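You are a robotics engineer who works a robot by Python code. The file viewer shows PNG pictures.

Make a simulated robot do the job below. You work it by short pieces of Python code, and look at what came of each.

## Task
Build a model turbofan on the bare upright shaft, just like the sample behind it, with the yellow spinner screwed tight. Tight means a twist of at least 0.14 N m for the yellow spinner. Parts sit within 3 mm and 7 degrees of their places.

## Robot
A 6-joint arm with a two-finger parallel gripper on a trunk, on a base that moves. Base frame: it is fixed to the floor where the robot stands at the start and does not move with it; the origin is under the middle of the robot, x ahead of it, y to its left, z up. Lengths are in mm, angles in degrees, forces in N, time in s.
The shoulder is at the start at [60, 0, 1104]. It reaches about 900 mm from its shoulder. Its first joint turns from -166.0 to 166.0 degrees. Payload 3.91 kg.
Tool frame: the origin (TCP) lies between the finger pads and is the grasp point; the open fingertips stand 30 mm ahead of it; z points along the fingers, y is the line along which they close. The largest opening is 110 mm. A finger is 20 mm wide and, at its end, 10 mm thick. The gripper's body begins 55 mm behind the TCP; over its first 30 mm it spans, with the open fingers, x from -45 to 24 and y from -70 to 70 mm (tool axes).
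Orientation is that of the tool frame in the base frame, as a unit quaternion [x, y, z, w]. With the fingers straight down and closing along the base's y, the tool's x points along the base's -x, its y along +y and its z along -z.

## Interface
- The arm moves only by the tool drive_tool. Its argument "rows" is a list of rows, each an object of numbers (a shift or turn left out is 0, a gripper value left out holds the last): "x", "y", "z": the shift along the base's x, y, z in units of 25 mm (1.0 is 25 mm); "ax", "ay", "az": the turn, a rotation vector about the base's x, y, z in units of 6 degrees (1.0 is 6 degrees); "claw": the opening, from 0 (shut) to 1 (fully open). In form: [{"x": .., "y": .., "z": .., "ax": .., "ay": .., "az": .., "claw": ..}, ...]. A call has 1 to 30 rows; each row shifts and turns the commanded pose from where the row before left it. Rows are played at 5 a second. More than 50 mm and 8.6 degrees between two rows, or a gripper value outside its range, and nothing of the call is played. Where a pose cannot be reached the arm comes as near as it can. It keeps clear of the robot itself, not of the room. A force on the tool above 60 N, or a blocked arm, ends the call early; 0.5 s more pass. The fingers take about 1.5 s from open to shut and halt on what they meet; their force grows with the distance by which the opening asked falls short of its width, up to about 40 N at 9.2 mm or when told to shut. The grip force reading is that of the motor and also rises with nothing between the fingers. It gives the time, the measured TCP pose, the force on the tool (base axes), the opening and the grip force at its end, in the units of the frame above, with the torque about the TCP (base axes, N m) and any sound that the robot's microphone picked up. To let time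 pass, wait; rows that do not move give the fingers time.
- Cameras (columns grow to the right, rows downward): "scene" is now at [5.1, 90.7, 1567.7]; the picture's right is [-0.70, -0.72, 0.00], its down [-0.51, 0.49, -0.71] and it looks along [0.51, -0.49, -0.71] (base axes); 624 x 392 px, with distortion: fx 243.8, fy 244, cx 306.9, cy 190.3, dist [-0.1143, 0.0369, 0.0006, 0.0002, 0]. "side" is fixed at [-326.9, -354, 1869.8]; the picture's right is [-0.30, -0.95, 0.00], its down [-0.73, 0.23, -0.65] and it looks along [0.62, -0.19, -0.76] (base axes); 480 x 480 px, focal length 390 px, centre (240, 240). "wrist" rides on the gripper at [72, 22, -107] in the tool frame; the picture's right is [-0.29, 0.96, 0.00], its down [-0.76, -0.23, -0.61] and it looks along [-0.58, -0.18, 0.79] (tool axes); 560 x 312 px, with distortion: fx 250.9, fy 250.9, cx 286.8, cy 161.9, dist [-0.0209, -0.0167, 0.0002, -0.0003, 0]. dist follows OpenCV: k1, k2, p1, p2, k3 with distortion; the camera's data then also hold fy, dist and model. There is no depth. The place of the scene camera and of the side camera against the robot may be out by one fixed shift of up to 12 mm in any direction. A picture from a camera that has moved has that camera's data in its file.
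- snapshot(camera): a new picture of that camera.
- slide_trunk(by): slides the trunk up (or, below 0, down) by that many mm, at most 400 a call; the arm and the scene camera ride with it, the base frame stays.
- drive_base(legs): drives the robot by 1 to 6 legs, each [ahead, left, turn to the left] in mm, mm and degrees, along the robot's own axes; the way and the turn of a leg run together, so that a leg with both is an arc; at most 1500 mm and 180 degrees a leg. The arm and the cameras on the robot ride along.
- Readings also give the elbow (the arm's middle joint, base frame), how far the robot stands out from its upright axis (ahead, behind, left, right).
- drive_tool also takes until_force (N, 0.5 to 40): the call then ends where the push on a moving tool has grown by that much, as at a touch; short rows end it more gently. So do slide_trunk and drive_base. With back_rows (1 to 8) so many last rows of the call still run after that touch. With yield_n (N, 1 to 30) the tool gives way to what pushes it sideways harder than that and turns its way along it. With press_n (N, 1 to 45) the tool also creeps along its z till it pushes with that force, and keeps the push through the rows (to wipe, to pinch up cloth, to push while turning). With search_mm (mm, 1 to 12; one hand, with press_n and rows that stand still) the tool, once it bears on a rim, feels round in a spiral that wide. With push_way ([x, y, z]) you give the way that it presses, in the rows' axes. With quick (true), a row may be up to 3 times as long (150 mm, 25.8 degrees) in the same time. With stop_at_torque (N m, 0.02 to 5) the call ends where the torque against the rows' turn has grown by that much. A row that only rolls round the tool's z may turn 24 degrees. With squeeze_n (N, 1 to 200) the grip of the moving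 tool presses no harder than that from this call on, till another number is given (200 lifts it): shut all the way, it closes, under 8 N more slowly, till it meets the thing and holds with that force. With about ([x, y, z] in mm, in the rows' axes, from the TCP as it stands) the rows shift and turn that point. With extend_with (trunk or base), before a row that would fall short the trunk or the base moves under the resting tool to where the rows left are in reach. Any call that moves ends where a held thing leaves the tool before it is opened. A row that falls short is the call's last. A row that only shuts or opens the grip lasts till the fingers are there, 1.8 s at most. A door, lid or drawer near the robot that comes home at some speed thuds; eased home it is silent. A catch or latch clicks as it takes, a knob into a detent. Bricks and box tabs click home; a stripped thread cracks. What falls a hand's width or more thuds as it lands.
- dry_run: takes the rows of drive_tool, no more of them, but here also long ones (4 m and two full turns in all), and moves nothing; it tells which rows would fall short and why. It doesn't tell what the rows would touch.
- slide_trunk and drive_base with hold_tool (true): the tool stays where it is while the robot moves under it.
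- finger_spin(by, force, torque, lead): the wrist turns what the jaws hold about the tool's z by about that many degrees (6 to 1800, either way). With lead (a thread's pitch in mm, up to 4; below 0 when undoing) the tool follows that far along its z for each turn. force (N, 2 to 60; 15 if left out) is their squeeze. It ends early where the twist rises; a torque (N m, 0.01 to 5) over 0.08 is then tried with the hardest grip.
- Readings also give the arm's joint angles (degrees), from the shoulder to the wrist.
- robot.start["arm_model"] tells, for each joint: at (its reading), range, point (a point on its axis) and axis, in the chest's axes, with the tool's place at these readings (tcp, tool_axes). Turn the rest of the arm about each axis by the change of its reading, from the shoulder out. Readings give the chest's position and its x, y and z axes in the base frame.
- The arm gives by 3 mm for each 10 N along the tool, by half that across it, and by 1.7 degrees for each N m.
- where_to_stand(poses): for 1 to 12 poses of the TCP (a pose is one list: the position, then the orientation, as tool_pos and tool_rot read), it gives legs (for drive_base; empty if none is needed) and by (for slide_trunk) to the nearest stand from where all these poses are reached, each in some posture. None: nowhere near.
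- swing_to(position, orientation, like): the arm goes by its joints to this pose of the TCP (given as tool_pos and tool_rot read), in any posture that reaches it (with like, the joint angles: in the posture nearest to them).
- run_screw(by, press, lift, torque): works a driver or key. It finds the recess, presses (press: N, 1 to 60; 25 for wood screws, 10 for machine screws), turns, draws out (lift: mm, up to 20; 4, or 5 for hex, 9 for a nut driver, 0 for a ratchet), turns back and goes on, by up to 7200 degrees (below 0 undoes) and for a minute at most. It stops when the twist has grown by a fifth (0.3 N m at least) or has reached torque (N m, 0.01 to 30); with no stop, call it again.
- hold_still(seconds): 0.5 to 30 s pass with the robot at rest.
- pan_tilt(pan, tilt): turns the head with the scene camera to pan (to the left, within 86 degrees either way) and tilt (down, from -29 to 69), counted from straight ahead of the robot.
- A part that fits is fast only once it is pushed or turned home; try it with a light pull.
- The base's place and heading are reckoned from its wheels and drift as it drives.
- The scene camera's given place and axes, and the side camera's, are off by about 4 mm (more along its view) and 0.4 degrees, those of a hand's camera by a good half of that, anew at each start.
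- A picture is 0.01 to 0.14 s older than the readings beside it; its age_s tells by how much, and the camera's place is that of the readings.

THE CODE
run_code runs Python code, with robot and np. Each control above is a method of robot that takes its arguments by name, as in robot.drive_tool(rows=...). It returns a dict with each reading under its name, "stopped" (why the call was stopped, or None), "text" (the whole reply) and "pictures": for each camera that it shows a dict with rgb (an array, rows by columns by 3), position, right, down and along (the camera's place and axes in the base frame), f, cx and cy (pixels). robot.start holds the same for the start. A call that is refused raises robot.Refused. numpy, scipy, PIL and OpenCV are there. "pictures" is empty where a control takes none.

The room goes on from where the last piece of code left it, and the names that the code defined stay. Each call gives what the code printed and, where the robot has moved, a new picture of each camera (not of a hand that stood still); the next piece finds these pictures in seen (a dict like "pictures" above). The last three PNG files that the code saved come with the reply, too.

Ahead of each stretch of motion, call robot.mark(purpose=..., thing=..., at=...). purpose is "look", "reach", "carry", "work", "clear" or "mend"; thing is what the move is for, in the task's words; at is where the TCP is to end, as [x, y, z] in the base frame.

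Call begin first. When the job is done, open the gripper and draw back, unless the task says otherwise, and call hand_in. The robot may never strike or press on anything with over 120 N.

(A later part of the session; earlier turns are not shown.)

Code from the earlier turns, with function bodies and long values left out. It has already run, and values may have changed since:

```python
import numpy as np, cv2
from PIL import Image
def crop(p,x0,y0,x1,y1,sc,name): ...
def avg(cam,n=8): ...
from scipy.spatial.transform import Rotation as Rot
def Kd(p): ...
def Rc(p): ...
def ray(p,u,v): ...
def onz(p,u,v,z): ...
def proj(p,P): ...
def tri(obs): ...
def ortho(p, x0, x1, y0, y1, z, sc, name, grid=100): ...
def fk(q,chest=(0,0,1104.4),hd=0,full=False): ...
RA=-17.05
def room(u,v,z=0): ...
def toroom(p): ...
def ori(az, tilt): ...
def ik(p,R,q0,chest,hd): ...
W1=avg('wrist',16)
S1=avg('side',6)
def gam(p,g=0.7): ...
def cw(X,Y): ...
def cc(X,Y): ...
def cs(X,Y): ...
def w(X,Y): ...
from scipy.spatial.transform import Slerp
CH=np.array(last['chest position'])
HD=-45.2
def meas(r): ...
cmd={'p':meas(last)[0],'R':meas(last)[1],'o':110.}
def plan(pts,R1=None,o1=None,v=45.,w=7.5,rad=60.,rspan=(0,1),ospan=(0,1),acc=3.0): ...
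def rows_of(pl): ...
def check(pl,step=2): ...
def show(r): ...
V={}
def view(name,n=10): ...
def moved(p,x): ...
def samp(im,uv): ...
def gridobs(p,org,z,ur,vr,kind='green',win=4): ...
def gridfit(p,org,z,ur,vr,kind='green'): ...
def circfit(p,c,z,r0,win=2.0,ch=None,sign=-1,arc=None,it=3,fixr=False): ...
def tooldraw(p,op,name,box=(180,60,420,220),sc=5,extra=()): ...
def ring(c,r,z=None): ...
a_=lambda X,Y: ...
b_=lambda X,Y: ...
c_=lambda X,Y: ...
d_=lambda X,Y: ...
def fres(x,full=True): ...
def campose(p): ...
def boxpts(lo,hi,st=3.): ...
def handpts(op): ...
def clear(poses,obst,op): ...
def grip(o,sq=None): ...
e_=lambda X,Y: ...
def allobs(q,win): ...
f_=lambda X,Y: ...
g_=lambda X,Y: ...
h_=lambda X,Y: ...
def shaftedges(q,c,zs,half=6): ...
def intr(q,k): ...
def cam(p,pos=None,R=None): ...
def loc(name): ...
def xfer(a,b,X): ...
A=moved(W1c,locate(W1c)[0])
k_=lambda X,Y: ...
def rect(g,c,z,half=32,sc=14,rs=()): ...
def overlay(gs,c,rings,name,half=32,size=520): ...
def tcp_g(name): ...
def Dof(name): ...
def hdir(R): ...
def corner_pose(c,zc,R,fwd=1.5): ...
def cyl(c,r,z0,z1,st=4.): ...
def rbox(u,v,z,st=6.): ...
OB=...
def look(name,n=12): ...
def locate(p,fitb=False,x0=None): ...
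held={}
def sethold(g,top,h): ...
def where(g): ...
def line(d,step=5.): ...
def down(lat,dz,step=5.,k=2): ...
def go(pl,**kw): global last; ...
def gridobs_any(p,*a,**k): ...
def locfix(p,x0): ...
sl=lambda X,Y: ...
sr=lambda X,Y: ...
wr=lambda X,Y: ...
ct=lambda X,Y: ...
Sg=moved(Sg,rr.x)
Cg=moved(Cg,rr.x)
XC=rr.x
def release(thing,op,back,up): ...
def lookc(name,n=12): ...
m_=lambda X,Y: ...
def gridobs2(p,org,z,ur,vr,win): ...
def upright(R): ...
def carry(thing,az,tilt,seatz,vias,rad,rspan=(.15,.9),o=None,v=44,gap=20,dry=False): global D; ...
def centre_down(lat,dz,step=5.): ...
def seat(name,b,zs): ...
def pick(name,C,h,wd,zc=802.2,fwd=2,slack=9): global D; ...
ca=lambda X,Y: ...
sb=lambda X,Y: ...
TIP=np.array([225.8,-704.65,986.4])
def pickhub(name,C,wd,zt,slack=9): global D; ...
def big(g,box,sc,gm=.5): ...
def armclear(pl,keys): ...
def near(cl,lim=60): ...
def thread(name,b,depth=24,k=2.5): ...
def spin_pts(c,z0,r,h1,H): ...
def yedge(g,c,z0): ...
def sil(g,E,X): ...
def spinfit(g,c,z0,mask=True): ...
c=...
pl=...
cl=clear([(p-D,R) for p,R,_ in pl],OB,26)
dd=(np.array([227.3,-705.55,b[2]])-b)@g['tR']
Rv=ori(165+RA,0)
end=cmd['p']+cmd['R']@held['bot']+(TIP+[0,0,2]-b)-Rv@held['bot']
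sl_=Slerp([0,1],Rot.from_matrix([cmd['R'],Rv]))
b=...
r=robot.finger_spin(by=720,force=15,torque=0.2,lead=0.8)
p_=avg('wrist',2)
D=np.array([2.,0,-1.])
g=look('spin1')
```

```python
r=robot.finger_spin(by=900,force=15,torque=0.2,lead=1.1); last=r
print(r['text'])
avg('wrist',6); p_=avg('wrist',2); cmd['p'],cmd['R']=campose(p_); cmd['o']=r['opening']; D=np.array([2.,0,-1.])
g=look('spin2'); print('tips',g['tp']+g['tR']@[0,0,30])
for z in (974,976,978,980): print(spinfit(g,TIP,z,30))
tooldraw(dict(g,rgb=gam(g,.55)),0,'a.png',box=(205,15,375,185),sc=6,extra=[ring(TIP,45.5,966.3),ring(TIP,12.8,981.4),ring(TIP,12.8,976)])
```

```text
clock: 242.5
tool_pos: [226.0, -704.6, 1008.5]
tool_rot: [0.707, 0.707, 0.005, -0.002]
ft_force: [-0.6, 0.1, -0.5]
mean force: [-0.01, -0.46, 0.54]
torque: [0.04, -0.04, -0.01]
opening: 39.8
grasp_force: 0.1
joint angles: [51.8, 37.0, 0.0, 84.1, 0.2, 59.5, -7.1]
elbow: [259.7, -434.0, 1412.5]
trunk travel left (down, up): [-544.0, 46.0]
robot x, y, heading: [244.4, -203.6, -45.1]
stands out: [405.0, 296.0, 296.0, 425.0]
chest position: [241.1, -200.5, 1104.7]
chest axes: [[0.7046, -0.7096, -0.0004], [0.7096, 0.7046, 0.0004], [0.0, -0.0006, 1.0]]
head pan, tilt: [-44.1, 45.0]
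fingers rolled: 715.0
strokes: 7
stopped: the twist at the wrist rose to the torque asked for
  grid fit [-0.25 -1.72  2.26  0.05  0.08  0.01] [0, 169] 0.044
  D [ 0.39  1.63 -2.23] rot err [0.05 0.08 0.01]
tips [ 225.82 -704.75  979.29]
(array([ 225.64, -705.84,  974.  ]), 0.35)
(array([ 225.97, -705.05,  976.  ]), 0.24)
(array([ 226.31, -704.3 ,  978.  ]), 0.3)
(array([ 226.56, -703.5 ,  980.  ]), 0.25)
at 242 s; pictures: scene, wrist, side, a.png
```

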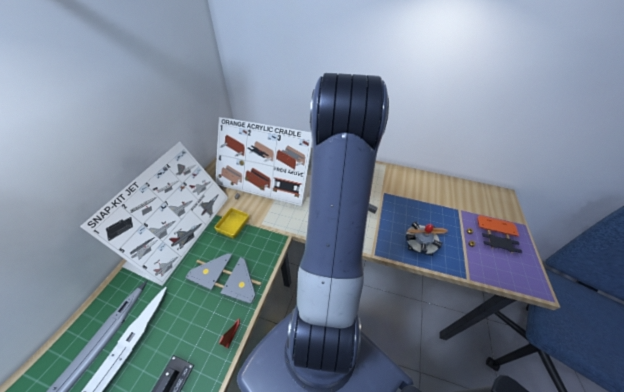

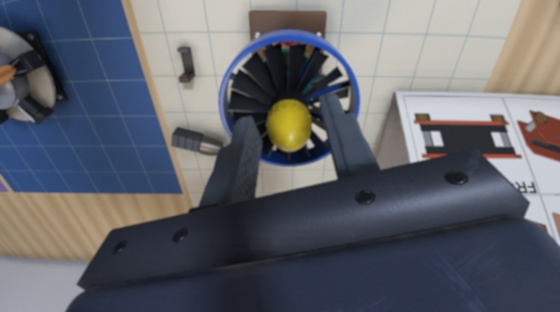

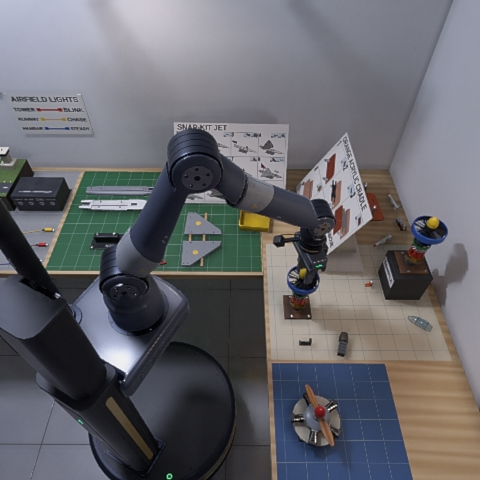

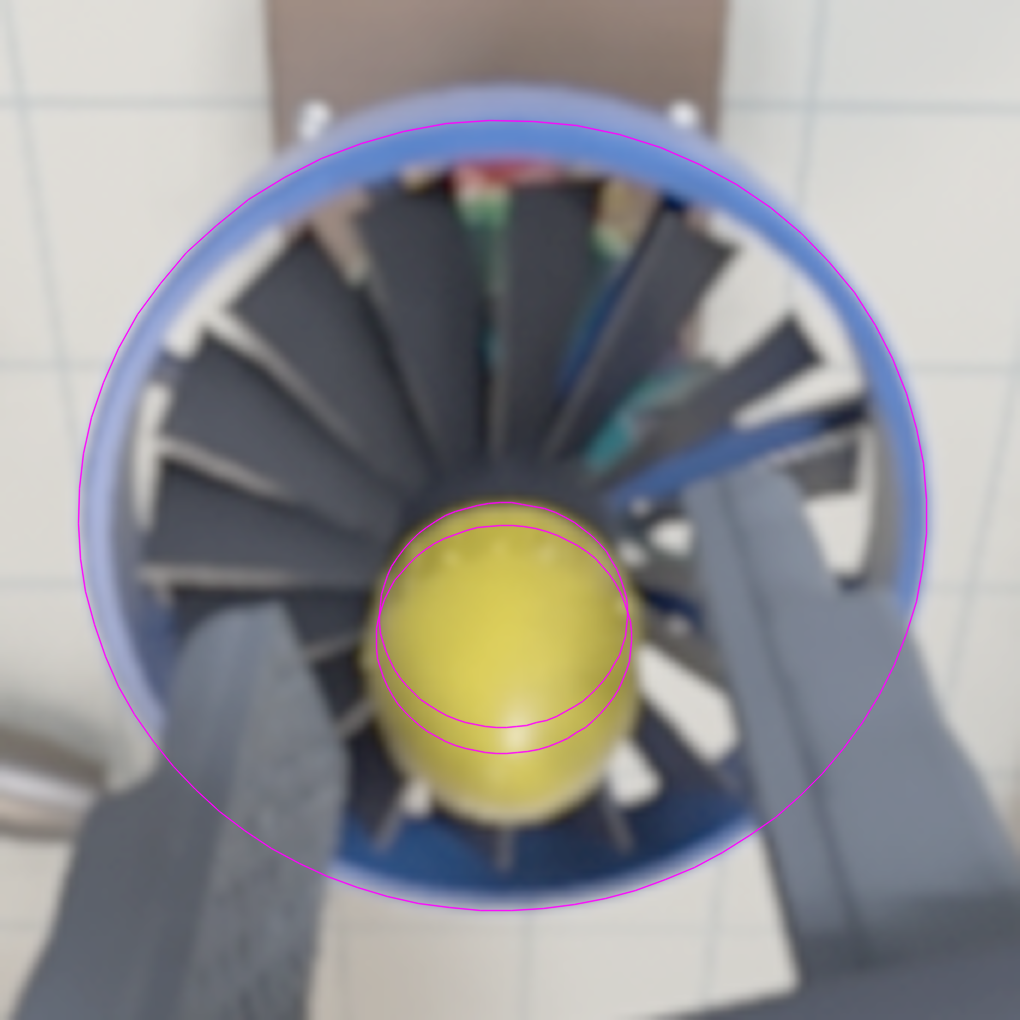

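```python
W1s=lambda X,Y:(A,X/10-.5,190+Y/10-.5)
SM,e=tri([W1s(110,865),(Sg,370+630/10-.5,200+228/10-.5),(Cg,300+258/7-.5,95+92/7-.5)]); print(SM,e,toroom(SM))
for az in (135,150,165,180):
  for pos in [(450,-400,1150),(500,-380,1150),(540,-400,1120)]:
    q=cam(W1,room(*pos),ori(az+RA,0))
    print(az,pos,proj(q,[SM,SM-[0,0,180],TIP,TIP-[0,0,176]]).round(0).tolist(),ik(room(*pos),ori(az+RA,0),[40,10,110,0,60,-30],CH,HD)[0].round(0))
```

```text
[  207.16 -1053.71  1107.99] [3.3, 1.3, 3.5] [ 507.01 -946.66 1107.99]
135 (450, -400, 1150) [[179.0, 354.0], [202.0, 267.0], [202.0, 181.0], [225.0, 122.0]] [ 38.  -2. 107.  -0.  76. -22.]
135 (500, -380, 1150) [[151.0, 352.0], [180.0, 266.0], [164.0, 178.0], [198.0, 119.0]] [ 27.  -1. 106.  -0.  75. -10.]
135 (540, -400, 1120) [[124.0, 363.0], [160.0, 270.0], [126.0, 172.0], [175.0, 109.0]] [ 23.   7. 103.  -0.  70.  -7.]
150 (450, -400, 1150) [[100.0, 338.0], [142.0, 251.0], [167.0, 161.0], [202.0, 105.0]] [ 38.  -2. 107.  -0.  76. -37.]
150 (500, -380, 1150) [[69.0, 332.0], [117.0, 245.0], [126.0, 149.0], [173.0, 95.0]] [ 27.  -1. 106.  -0.  75. -25.]
150 (540, -400, 1120) [[38.0, 339.0], [95.0, 246.0], [85.0, 133.0], [151.0, 79.0]] [ 23.   7. 103.  -0.  70. -22.]
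165 (450, -400, 1150) [[16.0, 308.0], [77.0, 222.0], [134.0, 131.0], [181.0, 81.0]] [ 38.  -2. 107.  -0.  76. -52.]
165 (500, -380, 1150) [[-14.0, 294.0], [50.0, 211.0], [89.0, 108.0], [151.0, 63.0]] [ 27.  -1. 106.  -0.  75. -40.]
165 (540, -400, 1120) [[-32.0, 289.0], [24.0, 207.0], [48.0, 81.0], [132.0, 40.0]] [ 23.   7. 103.  -0.  70. -37.]
180 (450, -400, 1150) [[-44.0, 251.0], [10.0, 176.0], [104.0, 91.0], [164.0, 51.0]] [ 38.  -2. 107.  -0.  76. -67.]
180 (500, -380, 1150) [[-21.0, 220.0], [-18.0, 158.0], [59.0, 54.0], [136.0, 24.0]] [ 27.  -1. 106.  -0.  75. -55.]
180 (540, -400, 1120) [[166.0, 181.0], [-40.0, 148.0], [23.0, 14.0], [121.0, -6.0]] [ 23.   7. 103.  -0.  70. -52.]
at 242 s; pictures: none, as the robot has not moved
```

```python
end=room(450,-400,1185)
robot.mark(purpose='clear',thing='yellow spinner',at=end.tolist())
pl=plan([cmd['p']+[0,0,95],end],ori(163+RA,0),110,v=38,rad=45,rspan=(.25,1),ospan=(.15,.8))
r=go(pl)
D=np.array([2.,0,-1.]); g=look('final',24)
def elev(q,c,z0,z1,half=60,sc=4,gm=.65):
    d=np.r_[(np.array(c)-q['position'])[:2],0]; d/=np.linalg.norm(d); n=np.array([d[1],-d[0],0])
    S,Z=np.meshgrid(np.arange(-half,half,1/sc),np.arange(z1,z0,-1/sc))
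    uv=proj(q,np.r_[c[:2],0]+S.reshape(-1,1)*n+Z.reshape(-1,1)*np.array([0,0,1.])).astype(np.float32)
    return cv2.remap(gam(q,gm),uv[:,0].reshape(S.shape),uv[:,1].reshape(S.shape),cv2.INTER_CUBIC)
S9=dict(Sg,rgb=avg('side',12)['rgb']); C9=avg('scene',12); C9['cx']-=.5; C9['cy']-=.5; C9=moved(C9,XC)
dz=SM[2]-989
Image.fromarray(np.hstack([elev(g,SM,780+dz,1030+dz),elev(g,TIP,780,1030),elev(A,SM,780+dz,1030+dz)])).save('a.png')
Image.fromarray(np.hstack([elev(S9,SM,780+dz,1050+dz,sc=3),elev(S9,TIP,780,1050,sc=3),elev(C9,SM,780+dz,1050+dz,sc=3),elev(C9,TIP,780,1050,sc=3)])).save('b.png')
Image.fromarray(np.vstack([cv2.resize(x[150:480],None,fx=2,fy=2,interpolation=cv2.INTER_CUBIC) for x in (S1['rgb'],S9['rgb'])])).save('c.png')
```

```text
t 246.2 pos [ 314.7 -516.1 1186.8] err [ 1.76 -1.74  1.8 ] [-0.21, -0.3, -0.03] F [0.5, -0.7, -0.3] T [0.01, -0.01, 0.0] open 110.1 grip 0.3 q [38.7, -3.7, 0.0, 101.4, 0.4, 82.2, -49.9] chest [241.1, -198.9, 1103.4] stopped None
  >> joints allow a turn about the tool's z of: [220.0, -120.0]
  grid fit [-0.99 -1.32  1.52 -0.07 -0.23 -0.05] [402, 389] 0.047
  D [ 0.6   1.49 -1.79] rot err [-0.07 -0.23 -0.05]
at 246 s; pictures: scene, wrist, side, a.png, b.png, c.png
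```

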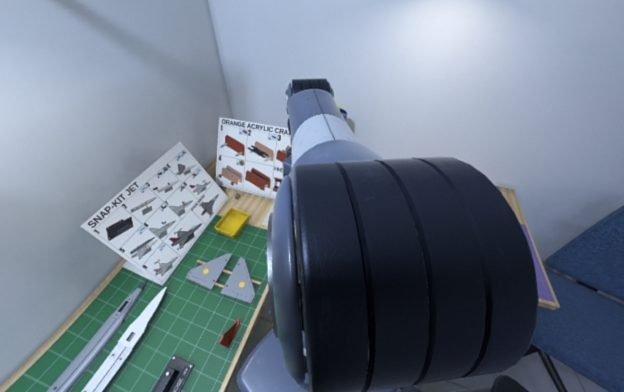

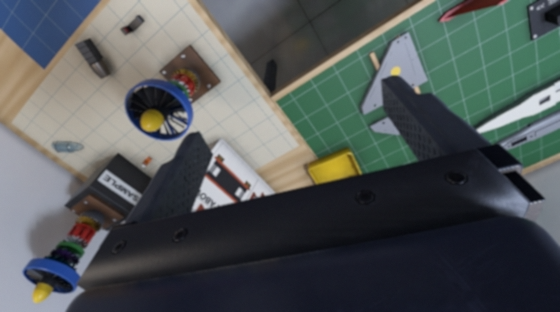

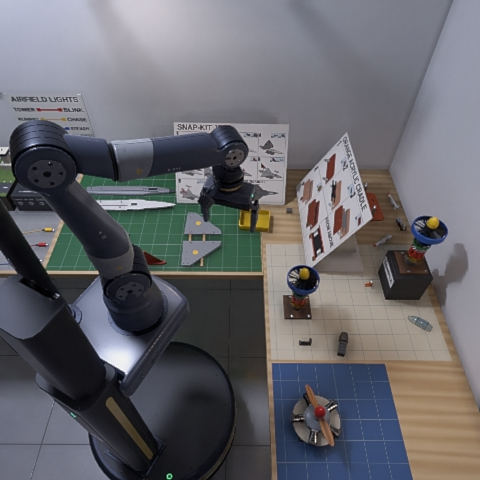

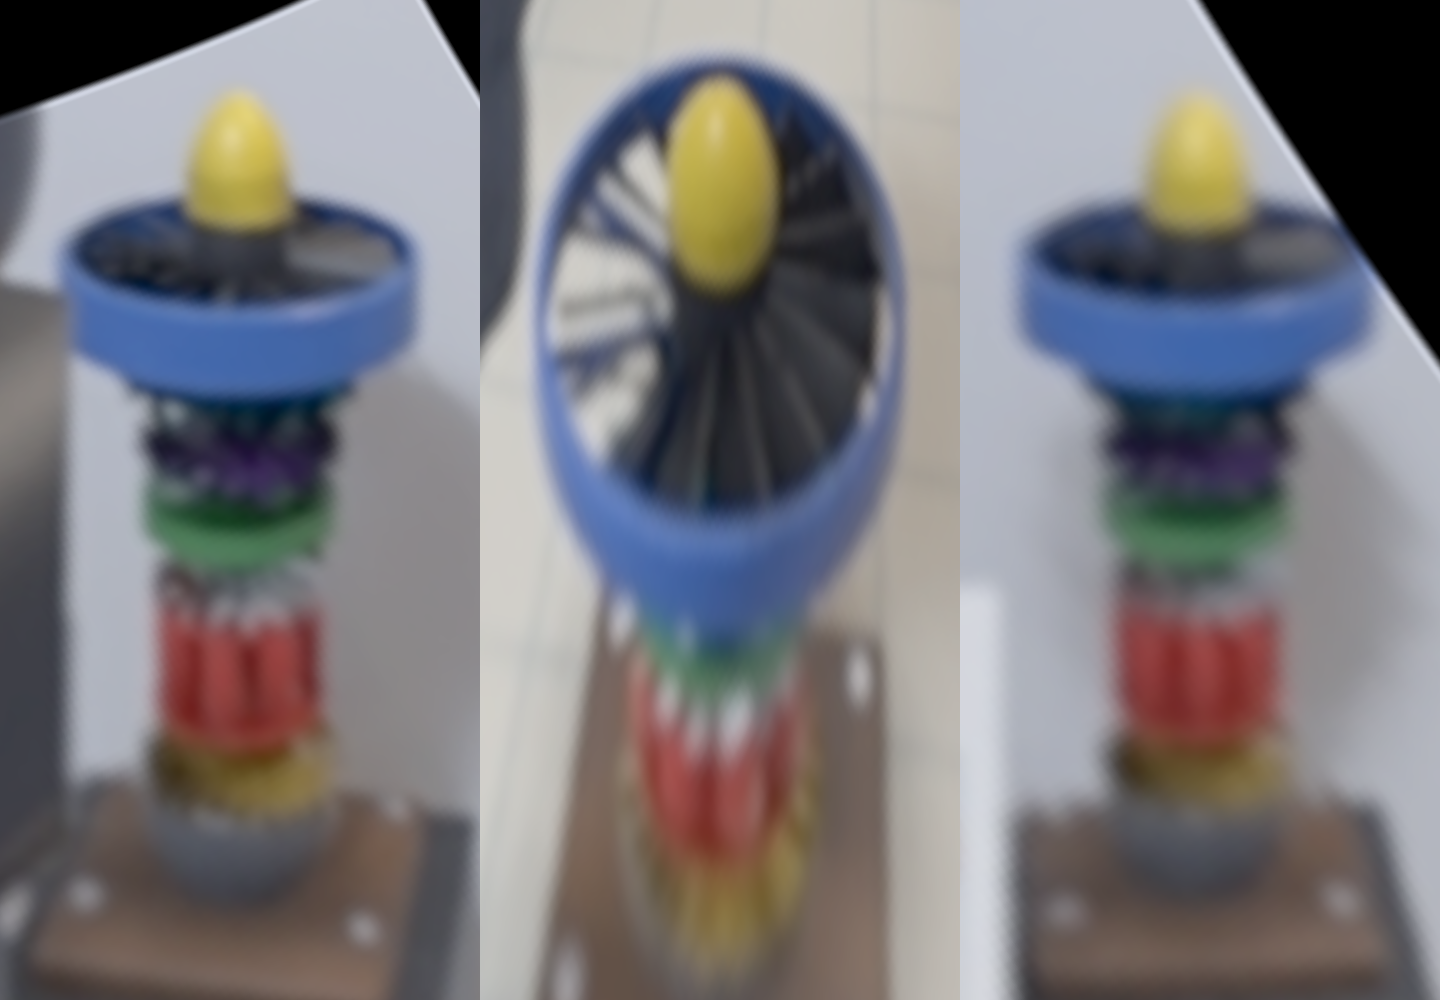

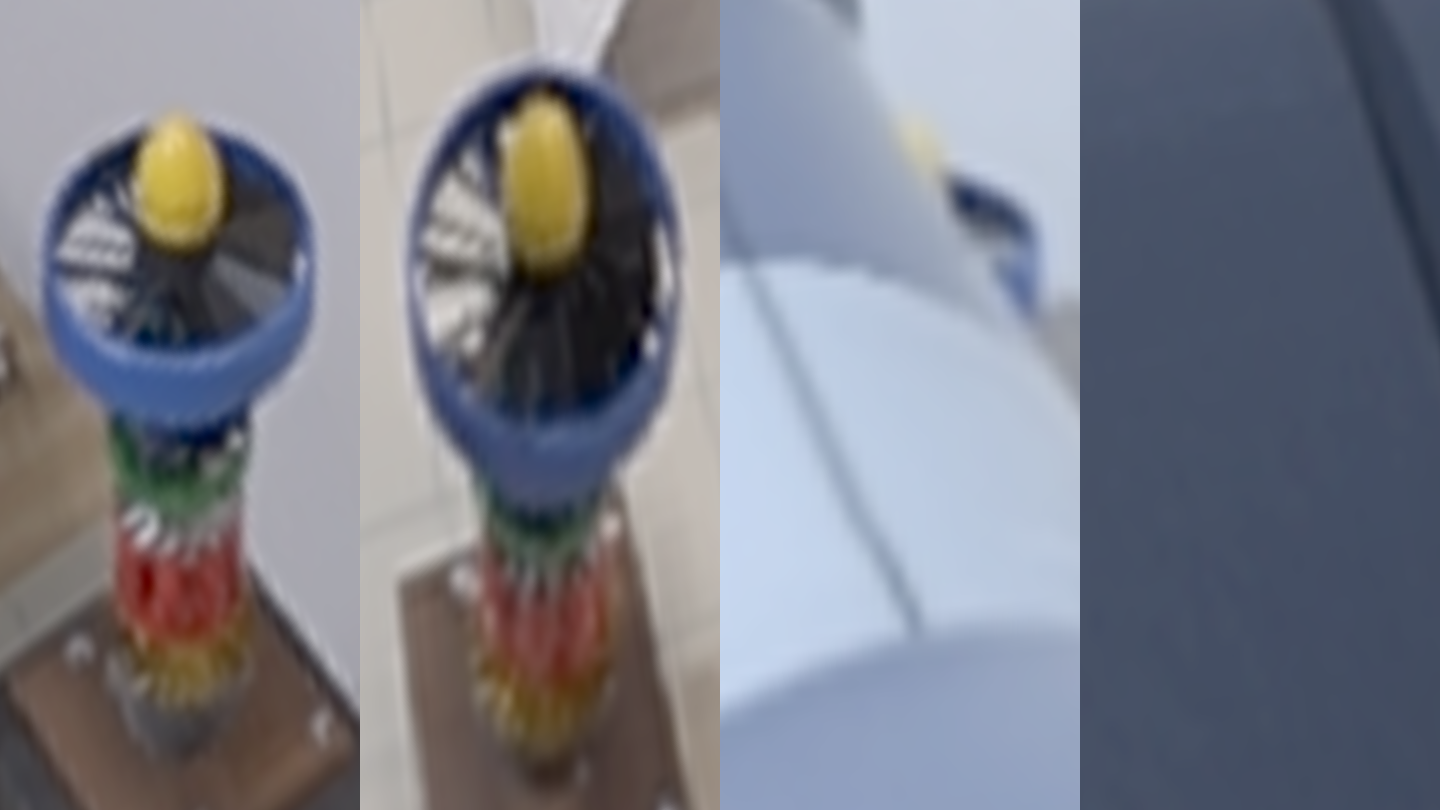

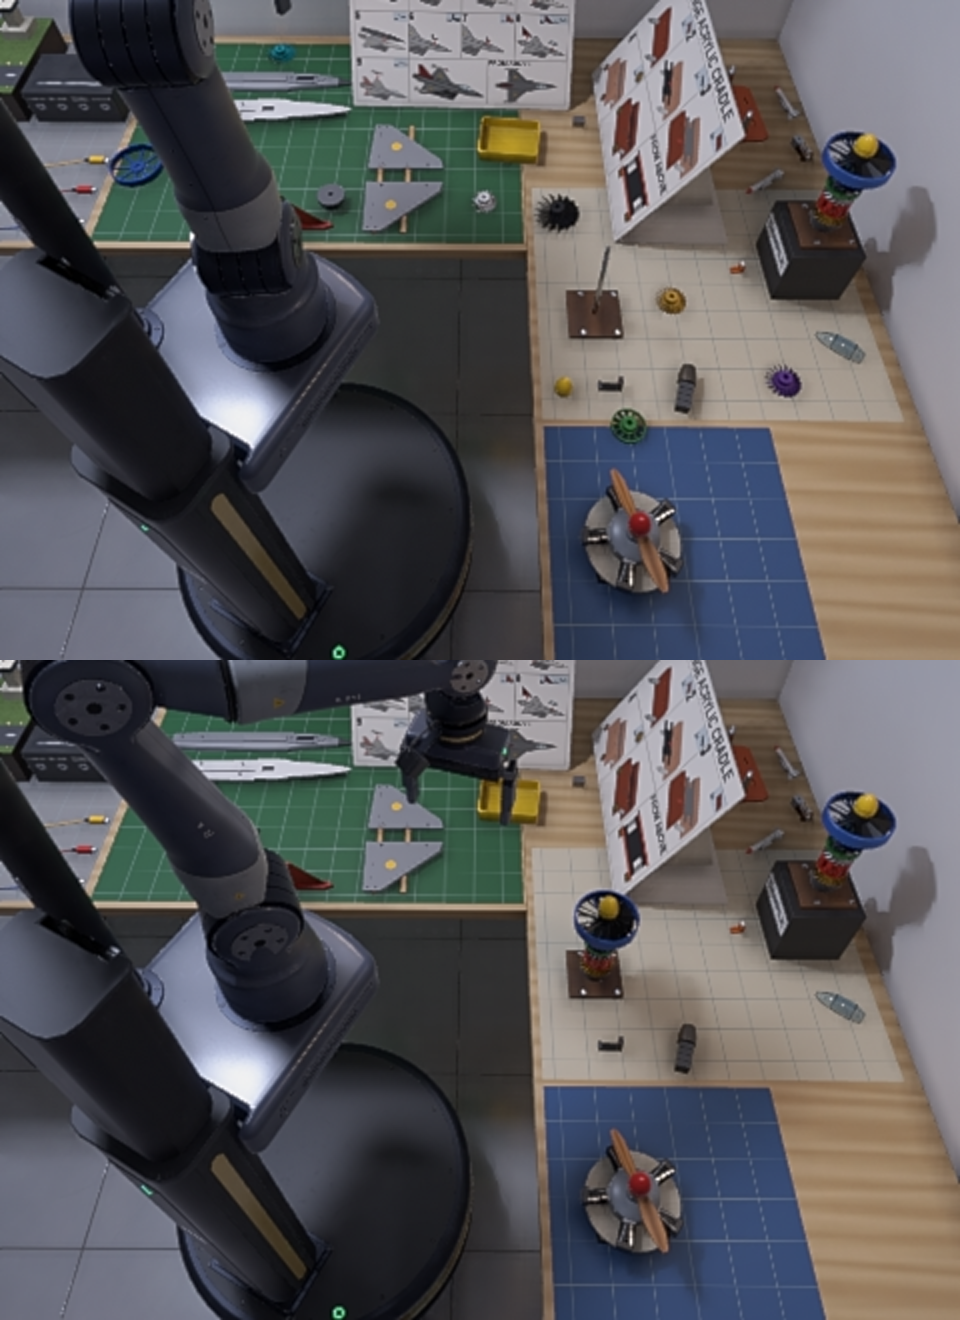

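Request:
hand_in()

```text
Handed in.
```

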